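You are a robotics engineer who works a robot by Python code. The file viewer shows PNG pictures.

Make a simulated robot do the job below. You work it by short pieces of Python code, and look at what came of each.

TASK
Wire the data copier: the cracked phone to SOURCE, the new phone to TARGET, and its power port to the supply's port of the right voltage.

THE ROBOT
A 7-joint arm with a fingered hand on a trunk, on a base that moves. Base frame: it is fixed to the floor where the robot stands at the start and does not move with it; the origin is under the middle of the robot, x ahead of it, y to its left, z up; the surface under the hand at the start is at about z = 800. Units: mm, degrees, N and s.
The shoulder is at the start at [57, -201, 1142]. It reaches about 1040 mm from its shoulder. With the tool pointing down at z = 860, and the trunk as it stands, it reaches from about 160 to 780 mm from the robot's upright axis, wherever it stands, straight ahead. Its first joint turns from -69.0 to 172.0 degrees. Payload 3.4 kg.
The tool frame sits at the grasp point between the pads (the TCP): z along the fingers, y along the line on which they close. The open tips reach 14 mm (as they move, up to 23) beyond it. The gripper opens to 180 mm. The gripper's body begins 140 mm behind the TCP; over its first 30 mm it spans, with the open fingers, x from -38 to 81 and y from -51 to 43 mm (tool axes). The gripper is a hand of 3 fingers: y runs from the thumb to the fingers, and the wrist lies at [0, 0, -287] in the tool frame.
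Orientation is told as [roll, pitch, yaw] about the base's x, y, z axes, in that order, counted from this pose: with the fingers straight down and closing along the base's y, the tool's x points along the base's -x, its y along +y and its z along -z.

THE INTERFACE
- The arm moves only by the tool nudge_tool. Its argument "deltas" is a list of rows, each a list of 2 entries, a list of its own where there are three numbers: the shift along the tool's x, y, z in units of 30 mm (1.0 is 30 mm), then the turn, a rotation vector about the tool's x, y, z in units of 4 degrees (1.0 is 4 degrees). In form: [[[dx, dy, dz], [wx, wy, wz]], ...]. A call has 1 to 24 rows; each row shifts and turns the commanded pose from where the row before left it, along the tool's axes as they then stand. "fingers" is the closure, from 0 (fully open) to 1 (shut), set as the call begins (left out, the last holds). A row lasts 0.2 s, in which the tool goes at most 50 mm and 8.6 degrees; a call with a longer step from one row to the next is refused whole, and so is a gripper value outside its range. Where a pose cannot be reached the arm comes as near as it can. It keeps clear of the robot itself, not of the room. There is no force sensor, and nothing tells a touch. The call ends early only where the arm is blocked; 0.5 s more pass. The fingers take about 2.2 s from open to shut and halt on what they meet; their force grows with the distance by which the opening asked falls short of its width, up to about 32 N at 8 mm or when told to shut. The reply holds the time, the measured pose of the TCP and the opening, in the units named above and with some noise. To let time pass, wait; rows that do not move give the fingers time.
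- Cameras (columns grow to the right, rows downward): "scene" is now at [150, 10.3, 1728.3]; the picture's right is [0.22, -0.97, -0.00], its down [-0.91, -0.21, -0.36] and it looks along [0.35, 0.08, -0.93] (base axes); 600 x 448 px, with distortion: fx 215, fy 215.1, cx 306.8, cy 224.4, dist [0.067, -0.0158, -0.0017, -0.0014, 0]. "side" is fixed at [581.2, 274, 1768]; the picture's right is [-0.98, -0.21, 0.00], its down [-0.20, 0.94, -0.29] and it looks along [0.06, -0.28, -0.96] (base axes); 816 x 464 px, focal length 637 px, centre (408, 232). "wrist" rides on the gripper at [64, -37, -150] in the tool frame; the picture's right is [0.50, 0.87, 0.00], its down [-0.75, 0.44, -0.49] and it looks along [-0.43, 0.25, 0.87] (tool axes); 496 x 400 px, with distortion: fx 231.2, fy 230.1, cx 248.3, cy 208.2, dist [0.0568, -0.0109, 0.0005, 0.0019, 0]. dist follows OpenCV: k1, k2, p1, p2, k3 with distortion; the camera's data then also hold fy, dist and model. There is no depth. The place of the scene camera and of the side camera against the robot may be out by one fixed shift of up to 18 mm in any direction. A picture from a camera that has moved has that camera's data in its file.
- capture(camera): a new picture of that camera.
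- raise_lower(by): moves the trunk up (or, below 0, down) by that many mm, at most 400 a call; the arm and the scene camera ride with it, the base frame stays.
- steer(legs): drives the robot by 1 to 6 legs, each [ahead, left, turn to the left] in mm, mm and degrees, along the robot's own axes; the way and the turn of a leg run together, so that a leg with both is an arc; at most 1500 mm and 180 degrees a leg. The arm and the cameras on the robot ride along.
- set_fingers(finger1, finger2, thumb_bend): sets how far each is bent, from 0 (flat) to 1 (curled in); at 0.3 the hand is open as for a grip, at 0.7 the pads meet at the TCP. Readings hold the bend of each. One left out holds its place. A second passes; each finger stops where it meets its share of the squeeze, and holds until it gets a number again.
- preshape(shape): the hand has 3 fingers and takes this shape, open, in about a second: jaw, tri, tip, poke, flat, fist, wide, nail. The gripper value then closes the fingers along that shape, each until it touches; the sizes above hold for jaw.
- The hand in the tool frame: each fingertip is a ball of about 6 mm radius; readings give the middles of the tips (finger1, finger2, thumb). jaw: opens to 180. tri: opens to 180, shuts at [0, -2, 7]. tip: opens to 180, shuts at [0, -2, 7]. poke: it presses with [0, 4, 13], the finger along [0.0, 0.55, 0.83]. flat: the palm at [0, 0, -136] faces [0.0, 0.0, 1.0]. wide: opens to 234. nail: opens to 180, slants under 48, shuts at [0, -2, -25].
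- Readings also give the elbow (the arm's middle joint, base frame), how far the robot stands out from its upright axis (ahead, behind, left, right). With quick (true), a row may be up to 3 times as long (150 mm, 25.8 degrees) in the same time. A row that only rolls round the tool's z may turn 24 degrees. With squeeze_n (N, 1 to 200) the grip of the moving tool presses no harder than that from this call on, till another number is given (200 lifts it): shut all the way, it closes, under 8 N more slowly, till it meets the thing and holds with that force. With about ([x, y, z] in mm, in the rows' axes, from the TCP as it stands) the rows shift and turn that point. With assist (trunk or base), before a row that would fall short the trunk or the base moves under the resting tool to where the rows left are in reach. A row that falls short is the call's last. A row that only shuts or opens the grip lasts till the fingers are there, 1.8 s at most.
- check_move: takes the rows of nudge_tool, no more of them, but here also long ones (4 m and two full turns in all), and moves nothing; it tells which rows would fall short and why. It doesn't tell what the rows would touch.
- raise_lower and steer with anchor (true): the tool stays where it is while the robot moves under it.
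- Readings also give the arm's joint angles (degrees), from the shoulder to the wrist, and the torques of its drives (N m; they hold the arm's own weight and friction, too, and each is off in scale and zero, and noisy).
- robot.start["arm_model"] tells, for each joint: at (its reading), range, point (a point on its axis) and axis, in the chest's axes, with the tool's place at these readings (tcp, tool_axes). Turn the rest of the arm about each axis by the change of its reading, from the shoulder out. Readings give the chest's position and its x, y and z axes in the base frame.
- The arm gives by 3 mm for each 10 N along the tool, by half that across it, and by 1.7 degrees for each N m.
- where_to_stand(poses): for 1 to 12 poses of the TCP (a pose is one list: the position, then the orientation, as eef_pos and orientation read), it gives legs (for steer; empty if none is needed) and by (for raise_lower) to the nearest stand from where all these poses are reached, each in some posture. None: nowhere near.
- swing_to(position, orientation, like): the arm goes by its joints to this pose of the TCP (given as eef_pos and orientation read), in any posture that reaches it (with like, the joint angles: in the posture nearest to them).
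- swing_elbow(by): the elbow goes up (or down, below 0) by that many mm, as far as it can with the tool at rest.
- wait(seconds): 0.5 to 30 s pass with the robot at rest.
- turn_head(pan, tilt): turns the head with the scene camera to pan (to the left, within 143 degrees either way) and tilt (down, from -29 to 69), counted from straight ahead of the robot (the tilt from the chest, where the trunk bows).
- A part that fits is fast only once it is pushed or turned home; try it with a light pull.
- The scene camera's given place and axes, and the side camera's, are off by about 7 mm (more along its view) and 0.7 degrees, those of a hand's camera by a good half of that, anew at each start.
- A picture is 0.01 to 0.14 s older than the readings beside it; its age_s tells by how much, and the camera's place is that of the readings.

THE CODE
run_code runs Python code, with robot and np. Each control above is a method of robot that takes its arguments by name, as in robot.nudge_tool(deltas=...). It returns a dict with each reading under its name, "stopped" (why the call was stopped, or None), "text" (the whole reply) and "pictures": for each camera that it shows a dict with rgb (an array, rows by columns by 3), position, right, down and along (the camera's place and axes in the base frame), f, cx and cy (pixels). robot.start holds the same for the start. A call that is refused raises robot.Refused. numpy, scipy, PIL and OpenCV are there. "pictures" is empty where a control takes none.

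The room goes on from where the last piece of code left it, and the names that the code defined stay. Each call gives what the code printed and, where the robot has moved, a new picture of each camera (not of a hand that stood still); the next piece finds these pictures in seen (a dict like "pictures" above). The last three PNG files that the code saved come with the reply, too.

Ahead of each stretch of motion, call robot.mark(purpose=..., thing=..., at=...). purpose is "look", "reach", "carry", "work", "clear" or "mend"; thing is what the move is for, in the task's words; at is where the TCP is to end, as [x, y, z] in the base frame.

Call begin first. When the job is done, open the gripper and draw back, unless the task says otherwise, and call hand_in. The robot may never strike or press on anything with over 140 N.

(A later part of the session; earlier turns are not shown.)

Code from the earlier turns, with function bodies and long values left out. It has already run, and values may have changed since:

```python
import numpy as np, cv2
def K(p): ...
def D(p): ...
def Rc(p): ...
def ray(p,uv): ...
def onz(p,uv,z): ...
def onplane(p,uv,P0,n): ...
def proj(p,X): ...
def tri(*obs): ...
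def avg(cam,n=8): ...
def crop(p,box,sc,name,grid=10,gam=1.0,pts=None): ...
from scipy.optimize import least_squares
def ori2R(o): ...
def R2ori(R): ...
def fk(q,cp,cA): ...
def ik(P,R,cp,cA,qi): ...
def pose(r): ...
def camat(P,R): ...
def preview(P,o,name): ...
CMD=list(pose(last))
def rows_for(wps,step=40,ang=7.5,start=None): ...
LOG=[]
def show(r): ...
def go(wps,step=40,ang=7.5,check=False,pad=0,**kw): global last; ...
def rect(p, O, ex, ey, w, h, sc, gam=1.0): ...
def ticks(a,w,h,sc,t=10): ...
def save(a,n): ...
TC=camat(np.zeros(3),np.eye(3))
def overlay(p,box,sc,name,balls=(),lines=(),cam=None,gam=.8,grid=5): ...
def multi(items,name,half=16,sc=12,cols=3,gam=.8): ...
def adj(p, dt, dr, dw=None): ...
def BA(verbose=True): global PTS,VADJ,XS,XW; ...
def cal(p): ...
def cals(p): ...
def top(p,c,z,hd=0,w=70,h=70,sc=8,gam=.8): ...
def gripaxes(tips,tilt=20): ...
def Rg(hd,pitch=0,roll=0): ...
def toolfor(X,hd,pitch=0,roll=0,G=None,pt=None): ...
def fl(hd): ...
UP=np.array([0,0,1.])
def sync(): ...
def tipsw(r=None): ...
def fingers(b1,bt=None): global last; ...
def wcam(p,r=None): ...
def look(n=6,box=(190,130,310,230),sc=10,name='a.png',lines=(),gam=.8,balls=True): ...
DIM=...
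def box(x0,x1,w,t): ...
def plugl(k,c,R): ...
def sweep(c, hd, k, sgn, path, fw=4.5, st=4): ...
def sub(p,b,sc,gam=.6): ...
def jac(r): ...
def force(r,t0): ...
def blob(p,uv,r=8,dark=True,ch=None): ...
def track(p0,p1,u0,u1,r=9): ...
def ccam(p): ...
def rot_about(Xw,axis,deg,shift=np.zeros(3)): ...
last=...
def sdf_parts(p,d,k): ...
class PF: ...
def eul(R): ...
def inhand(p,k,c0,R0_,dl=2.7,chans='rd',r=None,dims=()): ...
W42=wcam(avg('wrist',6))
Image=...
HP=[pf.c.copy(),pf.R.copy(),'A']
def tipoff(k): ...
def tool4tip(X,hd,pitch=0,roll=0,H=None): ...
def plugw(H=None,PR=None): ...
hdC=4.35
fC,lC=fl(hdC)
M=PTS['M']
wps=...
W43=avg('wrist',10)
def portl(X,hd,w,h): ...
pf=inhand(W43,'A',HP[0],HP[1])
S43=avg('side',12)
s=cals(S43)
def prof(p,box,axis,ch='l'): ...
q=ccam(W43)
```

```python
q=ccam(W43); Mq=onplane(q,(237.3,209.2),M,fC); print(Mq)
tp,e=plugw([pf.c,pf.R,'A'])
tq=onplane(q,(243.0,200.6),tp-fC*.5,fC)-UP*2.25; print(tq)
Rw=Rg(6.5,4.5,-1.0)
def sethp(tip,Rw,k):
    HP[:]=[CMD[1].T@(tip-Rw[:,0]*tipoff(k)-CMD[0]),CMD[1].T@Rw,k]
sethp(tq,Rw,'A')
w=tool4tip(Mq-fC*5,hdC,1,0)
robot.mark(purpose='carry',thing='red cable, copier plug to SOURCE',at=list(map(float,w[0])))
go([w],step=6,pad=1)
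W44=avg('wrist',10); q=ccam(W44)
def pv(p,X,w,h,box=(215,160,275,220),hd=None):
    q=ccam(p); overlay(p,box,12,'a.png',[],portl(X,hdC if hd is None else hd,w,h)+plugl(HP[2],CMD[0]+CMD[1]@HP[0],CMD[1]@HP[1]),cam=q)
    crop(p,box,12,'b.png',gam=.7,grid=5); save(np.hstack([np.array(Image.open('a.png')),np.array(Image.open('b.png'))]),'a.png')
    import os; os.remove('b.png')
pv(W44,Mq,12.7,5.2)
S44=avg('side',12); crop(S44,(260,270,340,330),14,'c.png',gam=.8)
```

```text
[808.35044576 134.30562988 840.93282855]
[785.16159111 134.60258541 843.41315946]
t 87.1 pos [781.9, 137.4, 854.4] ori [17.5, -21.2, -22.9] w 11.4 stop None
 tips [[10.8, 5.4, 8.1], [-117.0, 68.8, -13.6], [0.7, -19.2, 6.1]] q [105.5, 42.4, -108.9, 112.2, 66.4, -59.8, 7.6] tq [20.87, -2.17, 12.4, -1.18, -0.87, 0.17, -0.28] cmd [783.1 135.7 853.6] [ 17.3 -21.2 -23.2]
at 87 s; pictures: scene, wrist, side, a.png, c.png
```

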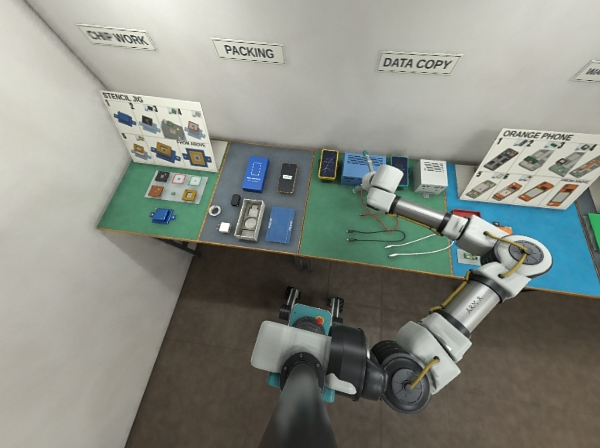

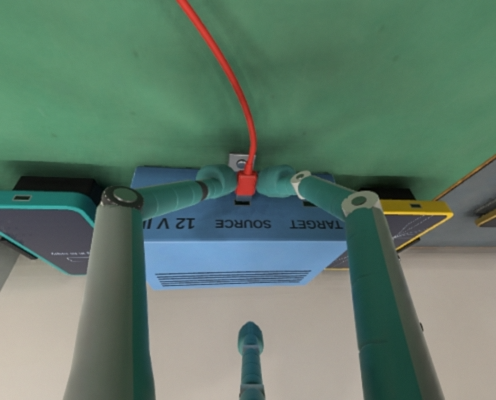

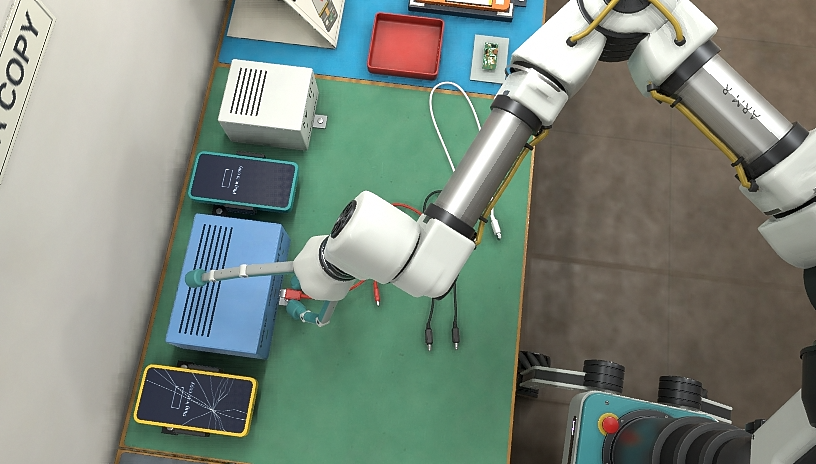

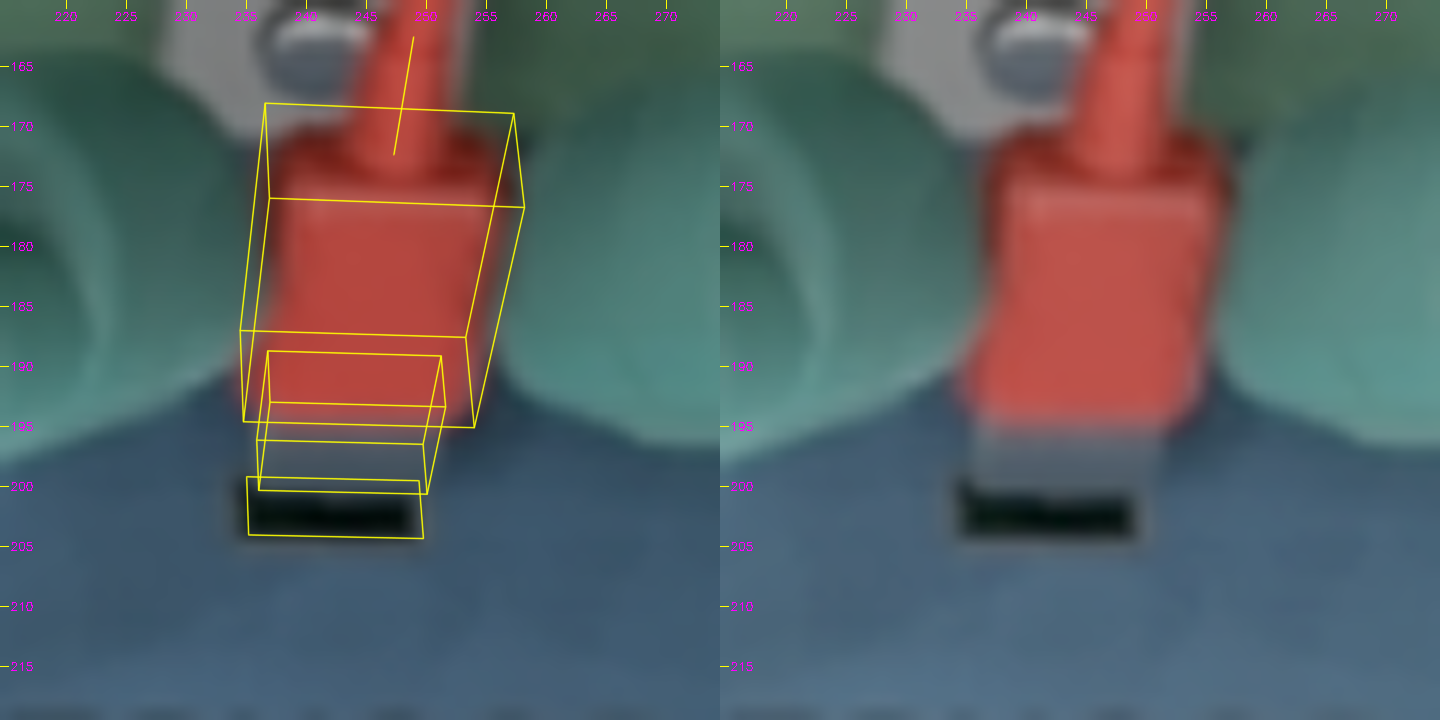

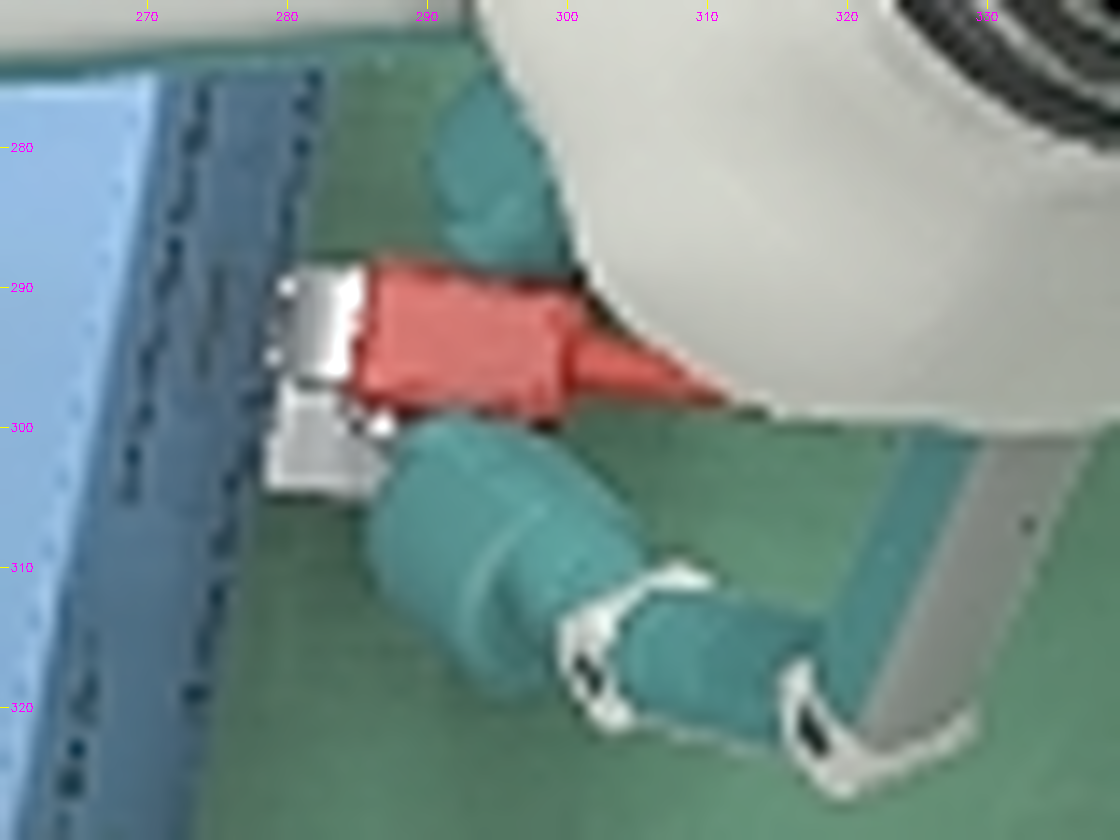

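```python
def mv(f=0,l=0,u=0,hd=None,step=4,pad=1,**kw):
    F,L=fl(hdC if hd is None else hd); return go([(CMD[0]+F*f+L*l+UP*u,CMD[1])],step=step,pad=pad,**kw)
robot.mark(purpose='work',thing='red cable, plug into SOURCE',at=list(map(float,CMD[0]+fC*15)))
Mq=Mq-lC*.7
r=mv(5,-.7,-.5); t0=np.array(r['joint torques'])
W45=avg('wrist',10); pv(W45,Mq,12.7,5.2)
S45=avg('side',12); crop(S45,(260,270,340,330),14,'c.png',gam=.8)
prof(W45,(238,190,246,210),'v','l')
```

```text
t 88.0 pos [787.7, 136.2, 852.9] ori [17.4, -21.1, -22.8] w 11.4 stop None
 tips [[10.8, 5.4, 8.1], [-117.0, 68.8, -13.6], [0.7, -19.2, 6.1]] q [105.3, 42.1, -108.8, 111.2, 66.7, -59.5, 6.9] tq [20.12, -2.31, 12.24, -1.32, -0.96, 0.28, -0.26] cmd [788.1 135.4 853.1] [ 17.3 -21.2 -23.2]
v l 190:86 191:86 192:86 193:86 194:85 195:76 196:66 197:62 198:58 199:56 200:51 201:25 202:25 203:45 204:50 205:53 206:58 207:62 208:66 209:68
at 88 s; pictures: scene, wrist, side, a.png, c.png
```

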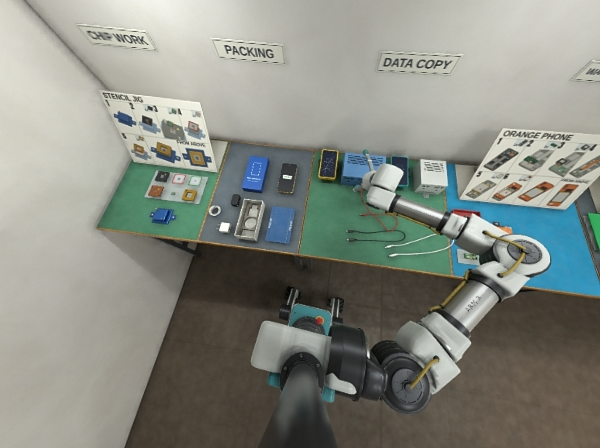

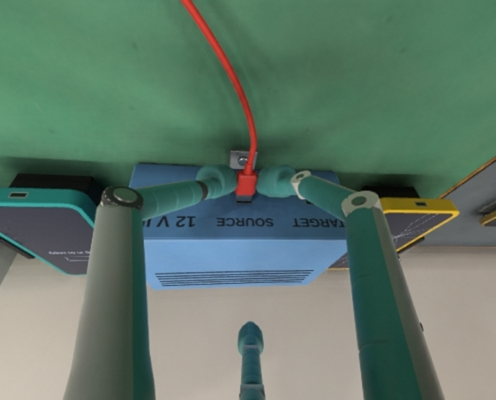

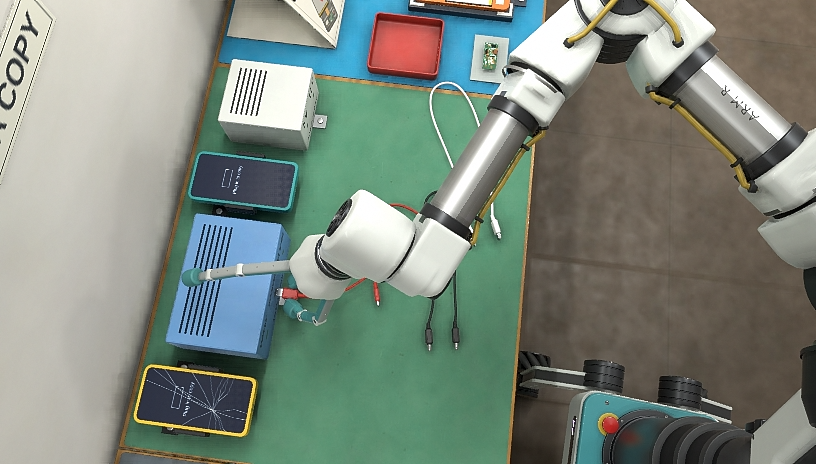

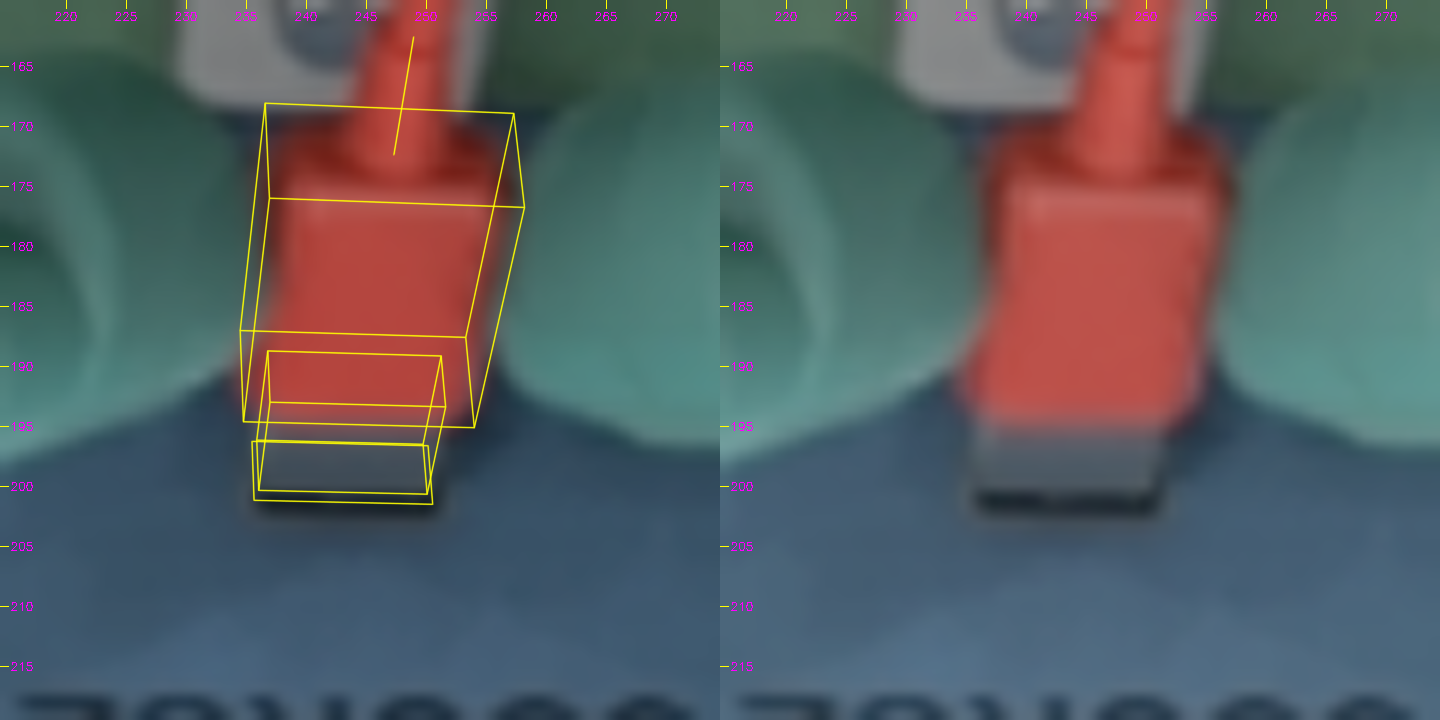

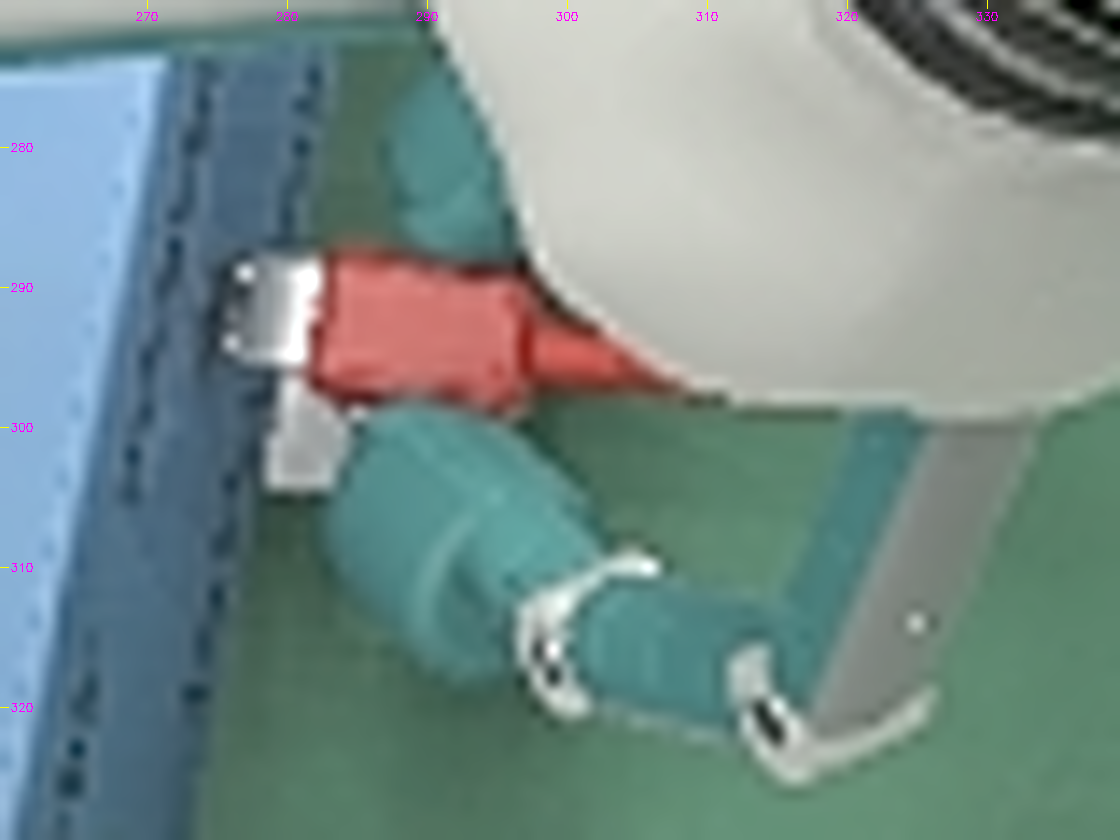

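```python
r=mv(7,0,.2,step=2); print(force(r,t0))
W46=avg('wrist',10); pv(W46,Mq,12.7,5.2)
S46=avg('side',12); crop(S46,(260,270,340,330),14,'c.png',gam=.8)
prof(W46,(238,190,246,210),'v','l')
```

```text
t 89.1 pos [794.0, 136.7, 854.2] ori [17.4, -21.1, -22.9] w 11.4 stop None
 tips [[11.9, 5.0, 7.6], [-117.0, 68.8, -13.6], [0.7, -19.2, 6.1]] q [105.2, 41.5, -108.6, 110.0, 67.3, -59.4, 6.2] tq [20.99, -2.11, 12.47, -1.88, -1.09, 0.38, -0.3] cmd [795.1 135.9 853.3] [ 17.3 -21.2 -23.2]
(array([-1. , -0.1, -0.1]), array([ 0.5,  0.2, -0. , -0.2,  0.1,  0. , -0. ]))
v l 190:78 191:76 192:66 193:56 194:53 195:52 196:48 197:36 198:35 199:47 200:51 201:52 202:54 203:57 204:58 205:59 206:62 207:65 208:67 209:68
at 89 s; pictures: scene, wrist, side, a.png, c.png
```

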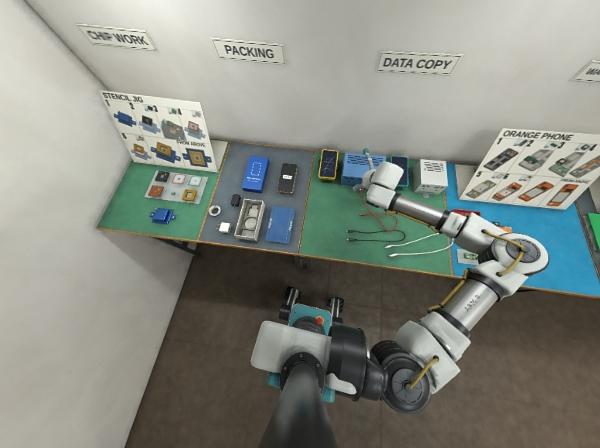

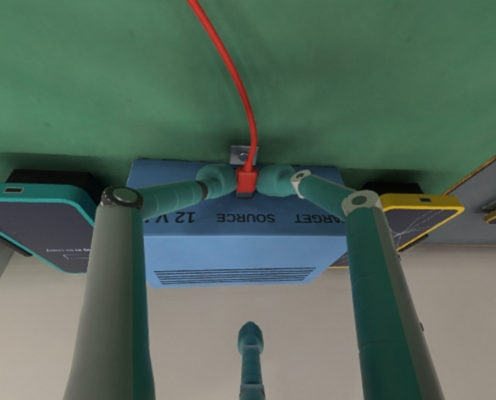

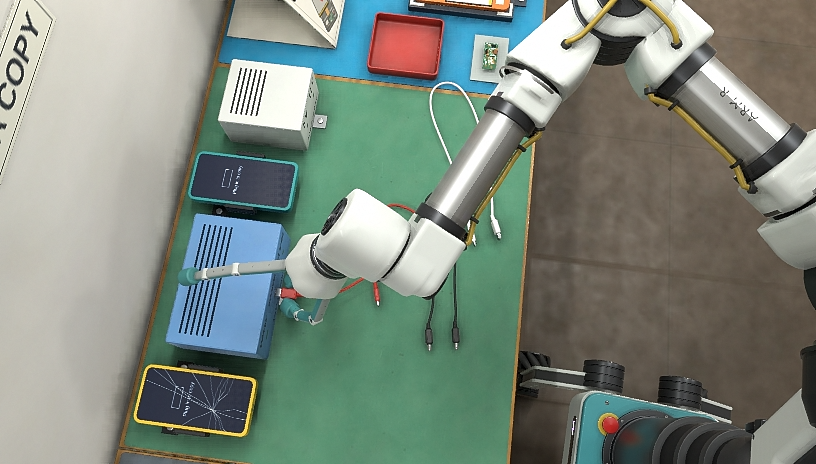

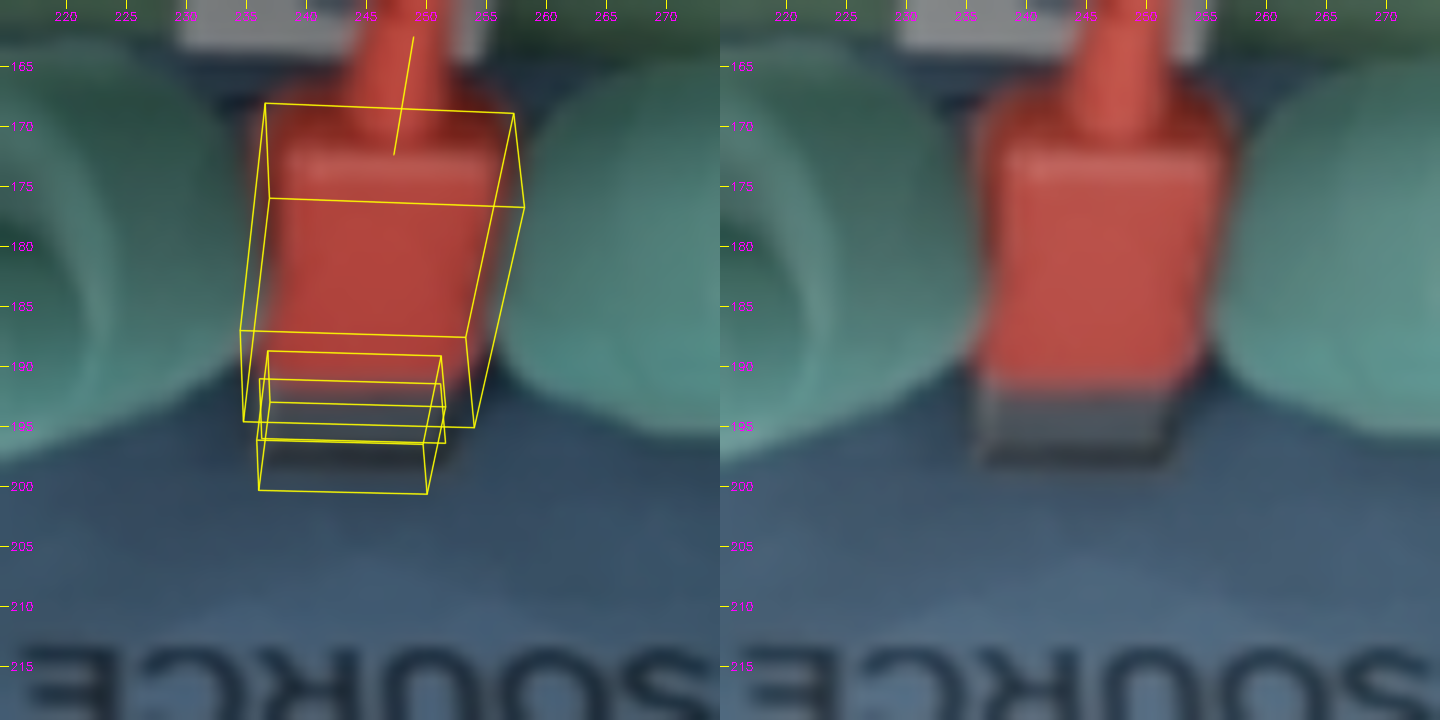

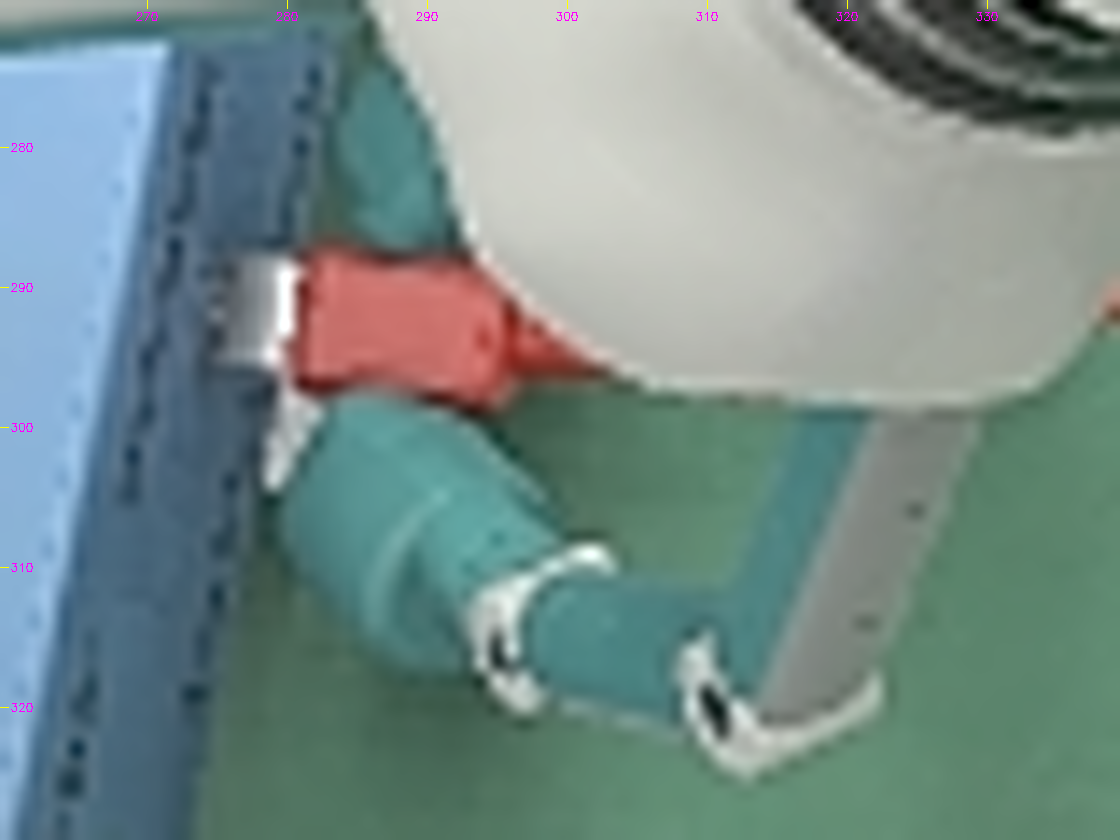

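```python
def shift(p0,p1,box,init=(0,0),ch=None,mask=None):
    x0,y0,x1,y1=box; X,Y=np.meshgrid(np.arange(x0,x1,dtype=np.float32),np.arange(y0,y1,dtype=np.float32))
    A=p0['f32'][y0:y1,x0:x1]
    def f(x):
        B=cv2.remap(p1['f32'],X+np.float32(x[0]),Y+np.float32(x[1]),cv2.INTER_CUBIC); return (B*x[2]-A).ravel()
    from scipy.ndimage import map_coordinates
    def f(x):
        B=np.stack([map_coordinates(p1['f32'][y0-15:y1+15,x0-15:x1+15,c],[Y-y0+15+x[1],X-x0+15+x[0]],order=3) for c in range(3)],-1); return (B*x[2]-A).ravel()
    s=least_squares(f,[*init,1.],loss='soft_l1',f_scale=5); return s.x.round(2),np.sqrt(np.mean(s.fun**2)).round(1)
print('side plug front',shift(S45,S46,(279,288,287,296),(-1.5,0)))
print('side plug rear',shift(S45,S46,(293,292,300,299),(-1.5,0)))
print('side finger',shift(S45,S46,(284,303,304,320),(-4,-1)))
print('side f2',shift(S45,S46,(180,266,205,288),(-4,-1)))
print('wrist rear',shift(W45,W46,(239,171,255,180),(0,-4)))
print('wrist front',shift(W45,W46,(238,191,252,198),(0,-3)))
print('wrist text',shift(W45,W46,(216,216,274,228),(0,-3)))
print('wrist tipL',shift(W45,W46,(205,165,232,195),(0,0)),'tipR',shift(W45,W46,(260,165,288,195),(0,0)))
save(np.hstack([sub(p,(226,184,262,212),14,.45) for p in(W44,W45,W46)]),'a.png')
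save(np.hstack([sub(p,(268,280,302,304),14,.7) for p in(S44,S45,S46)]),'c.png')
prof(W46,(228,193,260,196),'u','l');prof(W46,(228,197,260,199),'u','l');prof(W45,(228,196,260,199),'u','l');prof(W45,(228,201,260,203),'u','l')
```

```text
side plug front (array([-1.43, -0.19,  1.13]), np.float64(26.9))
side plug rear (array([-1.43, -0.12,  0.99]), np.float64(24.9))
side finger (array([-3.36, -0.58,  1.01]), np.float64(12.4))
side f2 (array([-5.01, -0.92,  1.01]), np.float64(35.1))
wrist rear (array([ 0.  , -4.  ,  0.99]), np.float64(8.7))
wrist front (array([-0.  , -3.02,  1.09]), np.float64(4.0))
wrist text (array([ 0.77, -4.11,  1.04]), np.float64(4.4))
wrist tipL (array([0.  , 0.  , 1.01]), np.float64(5.4)) tipR (array([0.  , 0.  , 0.99]), np.float64(4.2))
u l 228:61 229:54 230:46 231:42 232:41 233:40 234:38 235:37 236:50 237:61 238:55 239:53 240:53 241:54 242:54 243:54 244:53 245:54 246:53 247:53 248:53 249:53 250:52 251:46 252:34 253:33 254:35 255:38 256:42 257:44 258:46 259:48
u l 228:52 229:51 230:49 231:47 232:45 233:44 234:44 235:45 236:50 237:41 238:37 239:37 240:37 241:37 242:35 243:34 244:34 245:34 246:33 247:33 248:34 249:34 250:33 251:31 252:39 253:48 254:51 255:51 256:51 257:52 258:53 259:54
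u l 228:57 229:55 230:52 231:51 232:50 233:49 234:47 235:49 236:60 237:65 238:62 239:61 240:61 241:62 242:62 243:62 244:62 245:62 246:63 247:62 248:62 249:61 250:60 251:52 252:37 253:34 254:35 255:38 256:42 257:46 258:51 259:52
u l 228:60 229:60 230:60 231:58 232:56 233:54 234:54 235:55 236:38 237:25 238:23 239:23 240:22 241:24 242:28 243:28 244:26 245:25 246:24 247:24 248:25 249:26 250:23 251:34 252:53 253:56 254:58 255:58 256:58 257:60 258:59 259:60
at 89 s; pictures: a.png, c.png
```

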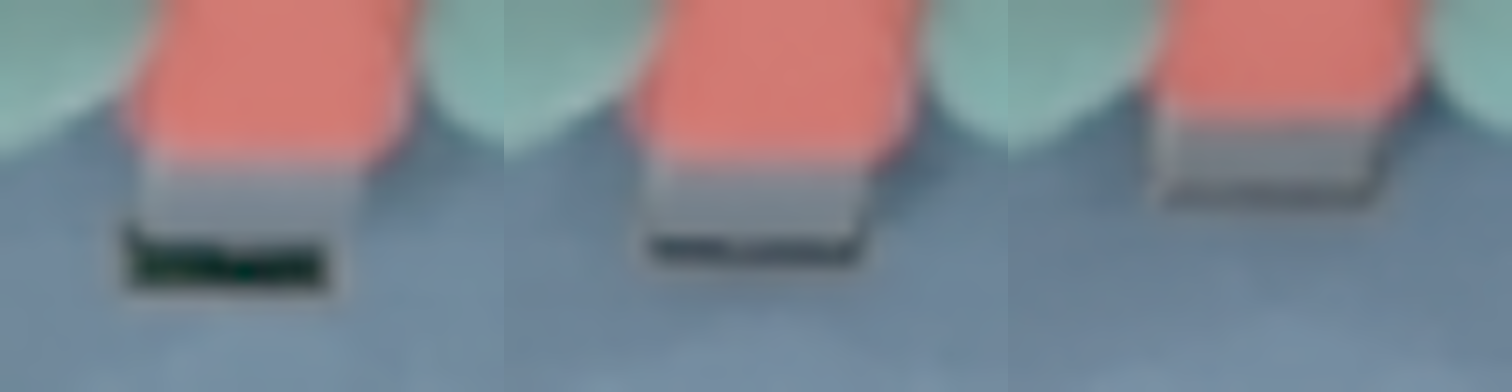

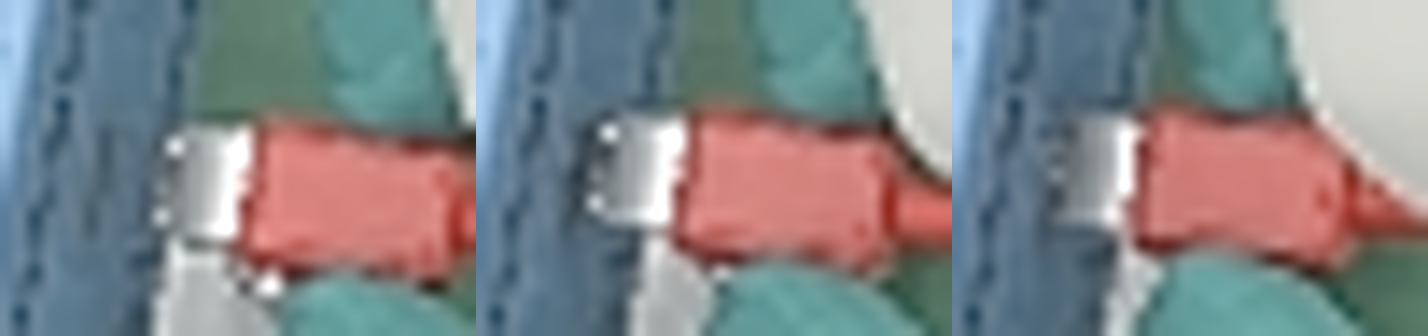

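```python
P,R=CMD
r=go([(P-fC*2.2,R),(P-fC*2.2+UP*.7+lC*.2,R),(P-fC*2.2+UP*.7+lC*.2,R),(P+fC*1.5+UP*.7+lC*.2,R,1.3)],step=3,pad=1); print(force(r,t0))
W47=avg('wrist',10); S47=avg('side',12)
save(np.hstack([sub(p,(226,164,266,212),12,.45) for p in(W45,W46,W47)]),'a.png')
save(np.hstack([sub(p,(268,280,302,304),14,.7) for p in(S45,S46,S47)]),'c.png')
prof(W47,(238,186,246,210),'v','l')
print('side plug rear',shift(S46,S47,(290,292,298,299),(-.5,0)));print('wrist rear',shift(W46,W47,(239,167,255,176),(0,-.5)));print('wrist text',shift(W46,W47,(216,212,274,224),(0,-1)))
```

```text
t 90.6 pos [794.2, 136.5, 853.8] ori [17.4, -21.1, -22.9] w 11.4 stop None
 tips [[11.9, 5.0, 7.6], [-117.0, 68.8, -13.6], [0.7, -19.2, 6.1]] q [105.1, 41.4, -108.4, 109.7, 67.4, -59.4, 6.0] tq [20.54, -2.25, 12.52, -1.9, -1.11, 0.43, -0.31] cmd [796.6 136.2 854. ] [ 17.3 -21.2 -23.2]
(array([-1.4, -0.3,  0.3]), array([ 0.2,  0.1,  0.1, -0.2,  0.1,  0. , -0.1]))
v l 186:81 187:81 188:81 189:79 190:73 191:61 192:53 193:52 194:51 195:46 196:29 197:43 198:49 199:50 200:53 201:54 202:56 203:58 204:60 205:61 206:64 207:66 208:68 209:70
side plug rear (array([0.07, 0.11, 1.02]), np.float64(14.3))
wrist rear (array([ 0.02, -1.38,  0.95]), np.float64(2.5))
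wrist text (array([ 0.  , -1.  ,  0.98]), np.float64(8.3))
at 91 s; pictures: scene, wrist, side, a.png, c.png
```

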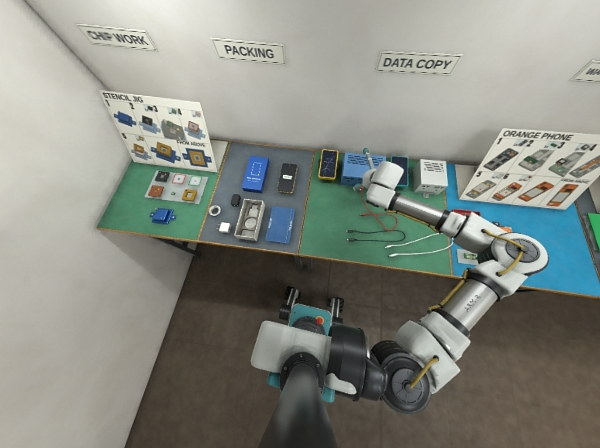

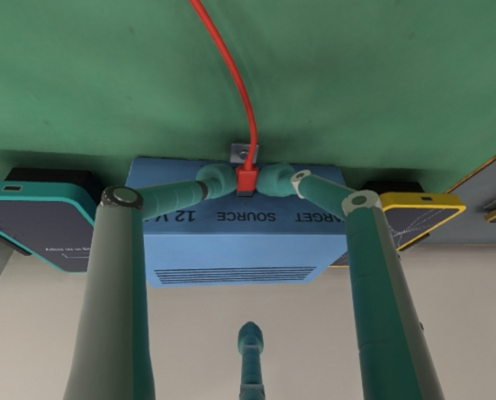

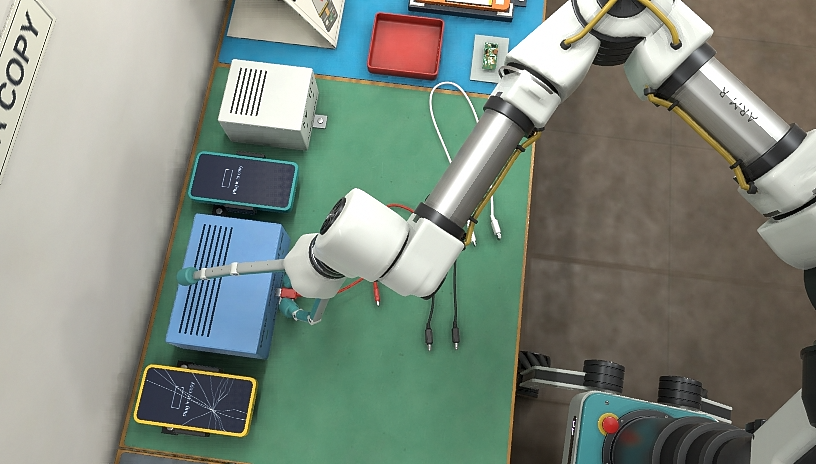

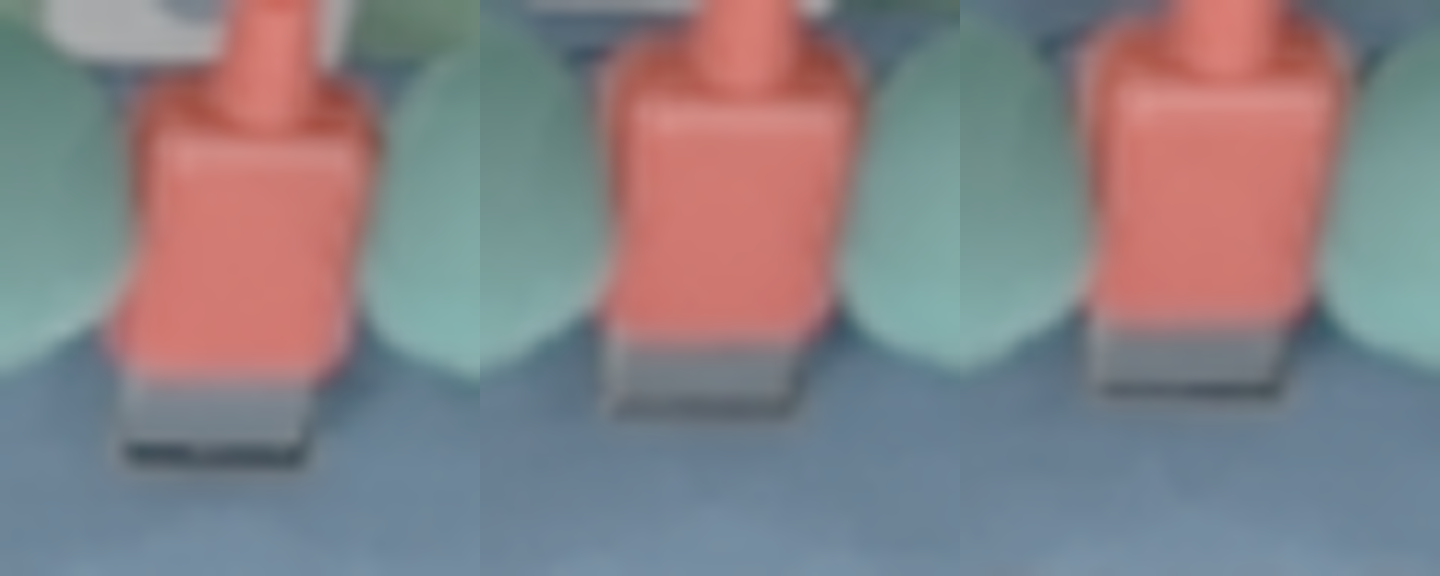

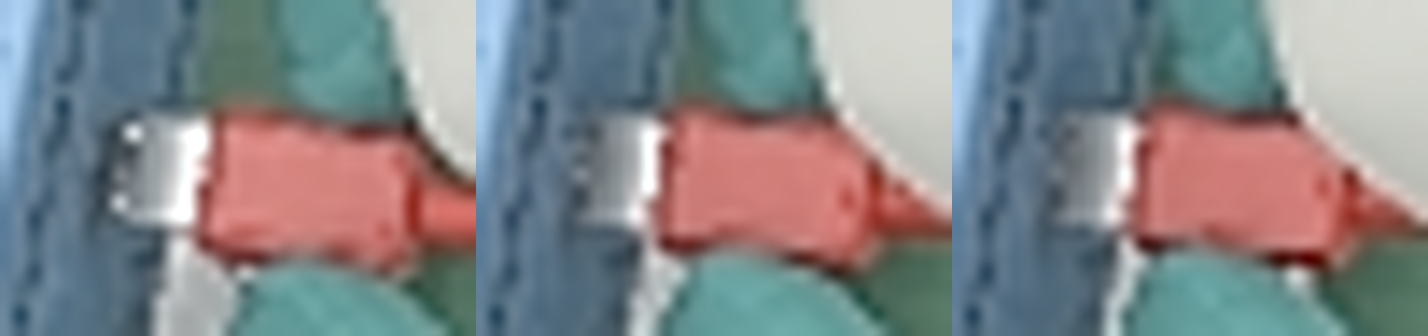

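```python
for x in LOG[-16:]: print(x['clock'],x['bend'],x['fingertips'][0],x['fingertips'][2])
r=fingers(.676,.679); print(force(r,t0))
W48=avg('wrist',10); S48=avg('side',12)
save(np.hstack([sub(p,(216,154,276,212),10,.45) for p in(W47,W48)]),'a.png')
save(np.hstack([sub(p,(268,274,312,314),14,.7) for p in(S47,S48)]),'c.png')
```

```text
68.9 [0.65, 0.0, 0.65] [14.5, 9.2, 6.6] [0.6, -18.3, 7.3]
70.3 [0.62, 0.58, 0.6] [20.9, 12.0, 7.0] [0.0, -29.3, 6.7]
72.7 [0.62, 0.72, 0.6] [20.9, 12.0, 7.0] [0.0, -29.3, 6.7]
73.6 [0.65, 0.72, 0.65] [14.8, 8.8, 6.2] [0.4, -17.9, 7.1]
75.1 [0.65, 0.72, 0.65] [14.8, 8.8, 6.2] [-0.6, -16.8, 6.7]
76.6 [0.66, 0.72, 0.66] [13.3, 6.4, 7.6] [0.1, -16.0, 8.5]
78.4 [0.66, 0.18, 0.66] [13.6, 7.8, 7.0] [0.1, -16.0, 8.5]
80.4 [0.67, 0.02, 0.63] [10.8, 5.4, 8.1] [0.7, -19.2, 6.1]
80.9 [0.67, 0.02, 0.63] [10.8, 5.4, 8.1] [0.7, -19.2, 6.1]
81.4 [0.67, 0.02, 0.63] [10.8, 5.4, 8.1] [0.7, -19.2, 6.1]
82.0 [0.67, 0.02, 0.63] [10.8, 5.4, 8.1] [0.7, -19.2, 6.1]
85.8 [0.67, 0.02, 0.63] [10.8, 5.4, 8.1] [0.7, -19.2, 6.1]
87.1 [0.67, 0.02, 0.63] [10.8, 5.4, 8.1] [0.7, -19.2, 6.1]
88.0 [0.67, 0.02, 0.63] [10.8, 5.4, 8.1] [0.7, -19.2, 6.1]
89.1 [0.67, 0.02, 0.63] [11.9, 5.0, 7.6] [0.7, -19.2, 6.1]
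90.6 [0.67, 0.02, 0.63] [11.9, 5.0, 7.6] [0.7, -19.2, 6.1]
bend [0.67, 0.02, 0.69] tips [[13.3, 6.6, 7.7], [-117.0, 68.8, -13.6], [-0.2, -11.0, 8.0]] dist 22.2 pos [795.3, 137.8, 853.4] [17.6, -21.2, -22.7] None
(array([ 0.9,  0.4, -1.1]), array([-0.2,  0.9, -0.2,  0.2, -0. ,  0. ,  0. ]))
at 92 s; pictures: scene, wrist, side, a.png, c.png
```

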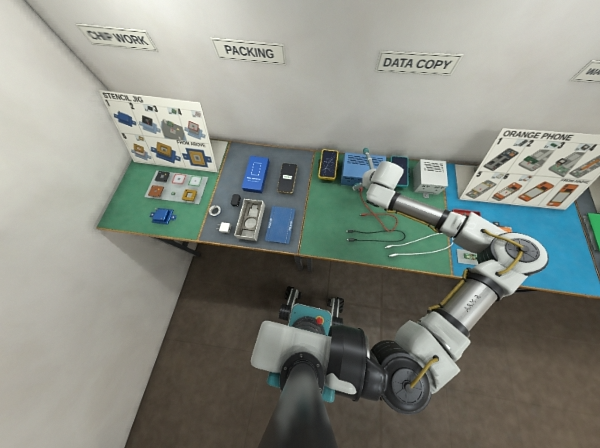

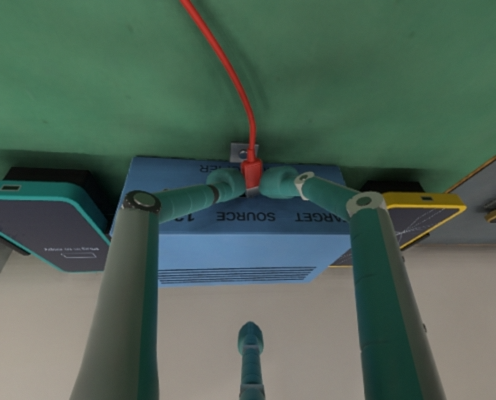

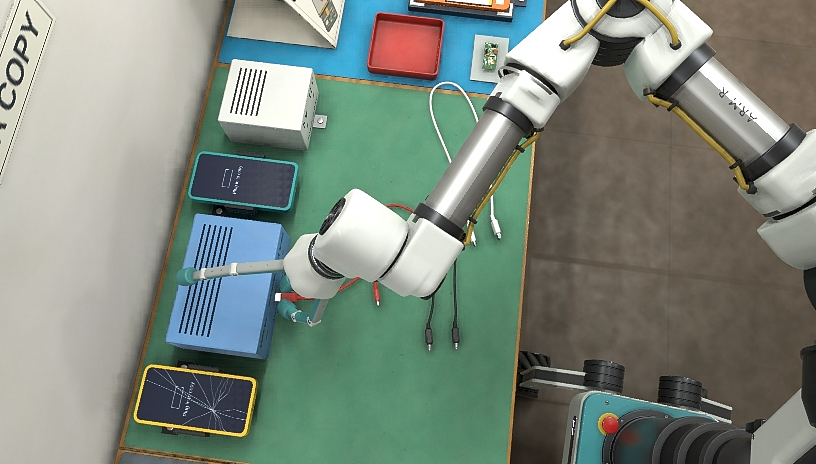

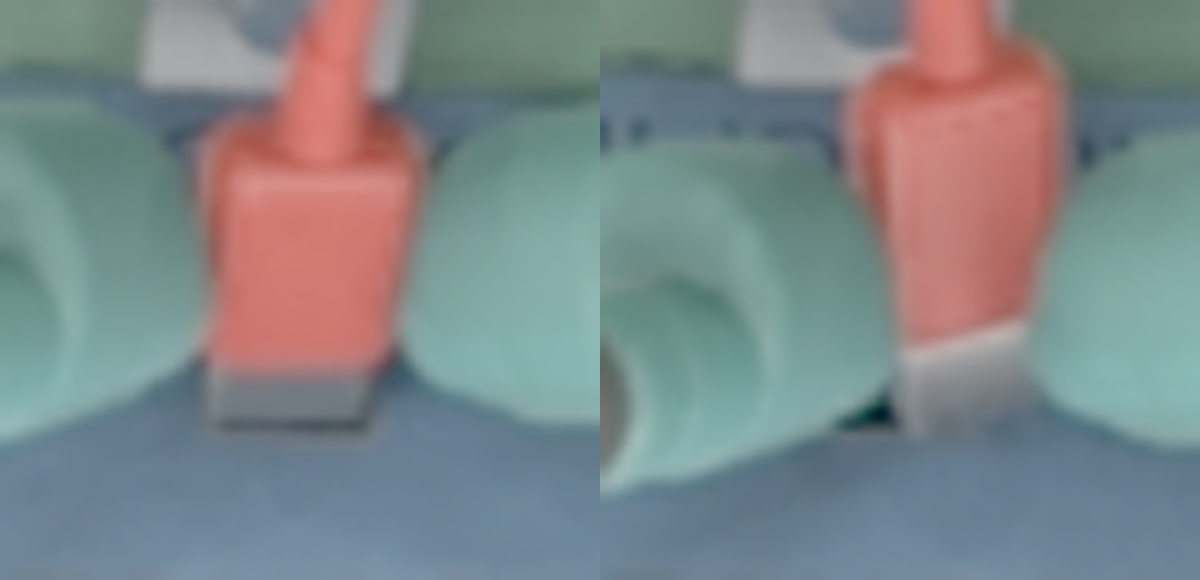

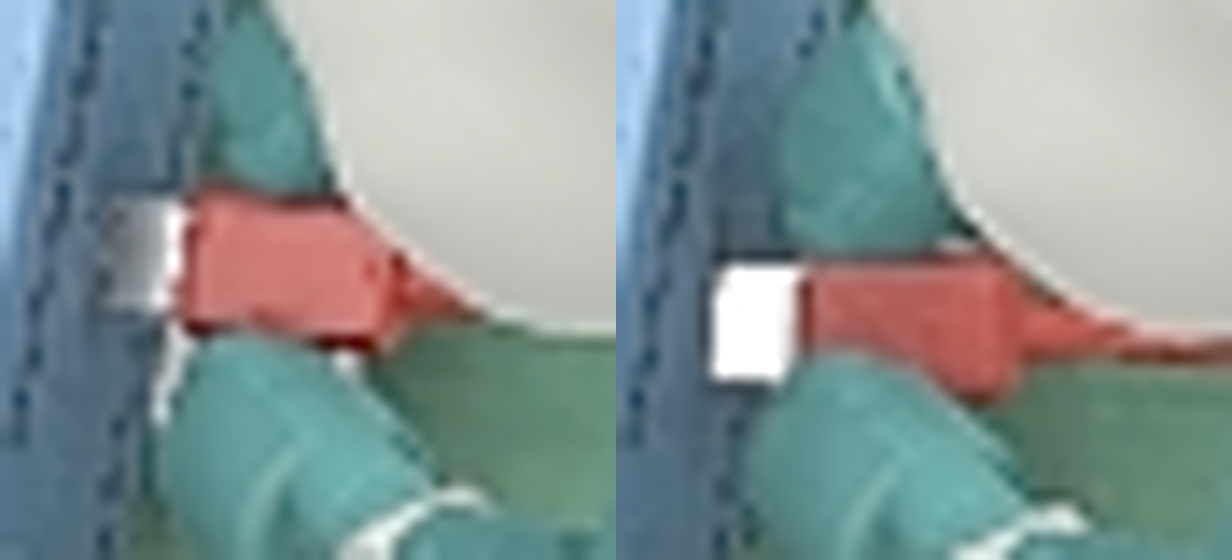

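```python
Rw=Rg(12,8,-15); q=ccam(W48)
c0=onz(q,(252,176.5),842.5)-UP*4; print(c0)
c0=CMD[1].T@(c0-CMD[0]); R0p=CMD[1].T@Rw
def inhand2(p,k,c0,R0_,occ,dl,wt=30,chans='rd',dims=()):
    tc=cal(TC); t=np.array(last['fingertips'])[[0,2]]; m=t.mean(0)
    pf=PF(p,tc,k,c0,R0_,occ=occ,chans=chans)
    return pf.fit(lambda c,R:np.array([((m-c)@R[:,2]-dl)*wt]),dims)
pf=inhand2(W48,'A',c0,R0p,[(np.array([233,186.]),13),(np.array([272,183.]),13)],2.7,wt=3); pf.show('a.png'); print(pf.c,pf.rms,plugw([pf.c,pf.R,'A']))
t=np.array(last['fingertips'])[[0,2]]; print((t-pf.c)@pf.R)
overlay(S48,(260,270,330,320),14,'b.png',[],portl(M,hdC,12.7,5.2)+plugl('A',CMD[0]+CMD[1]@pf.c,CMD[1]@pf.R),cam=cals(S48))
crop(W48,(190,130,310,230),10,'c.png',gam=.55)
```

```text
[787.10356376 135.94907947 838.5       ]
[13.26088111 -8.12466515  6.58489357] 12.763889604841701 (array([806.31621191, 139.01243082, 841.80349347]), array([ 12.33095264,   1.94988631, -23.80421883]))
[[ 7.44949806 10.2295789   7.61061434]
 [ 9.60645087 -9.82630343 -1.62026528]]
at 92 s; pictures: a.png, b.png, c.png
```

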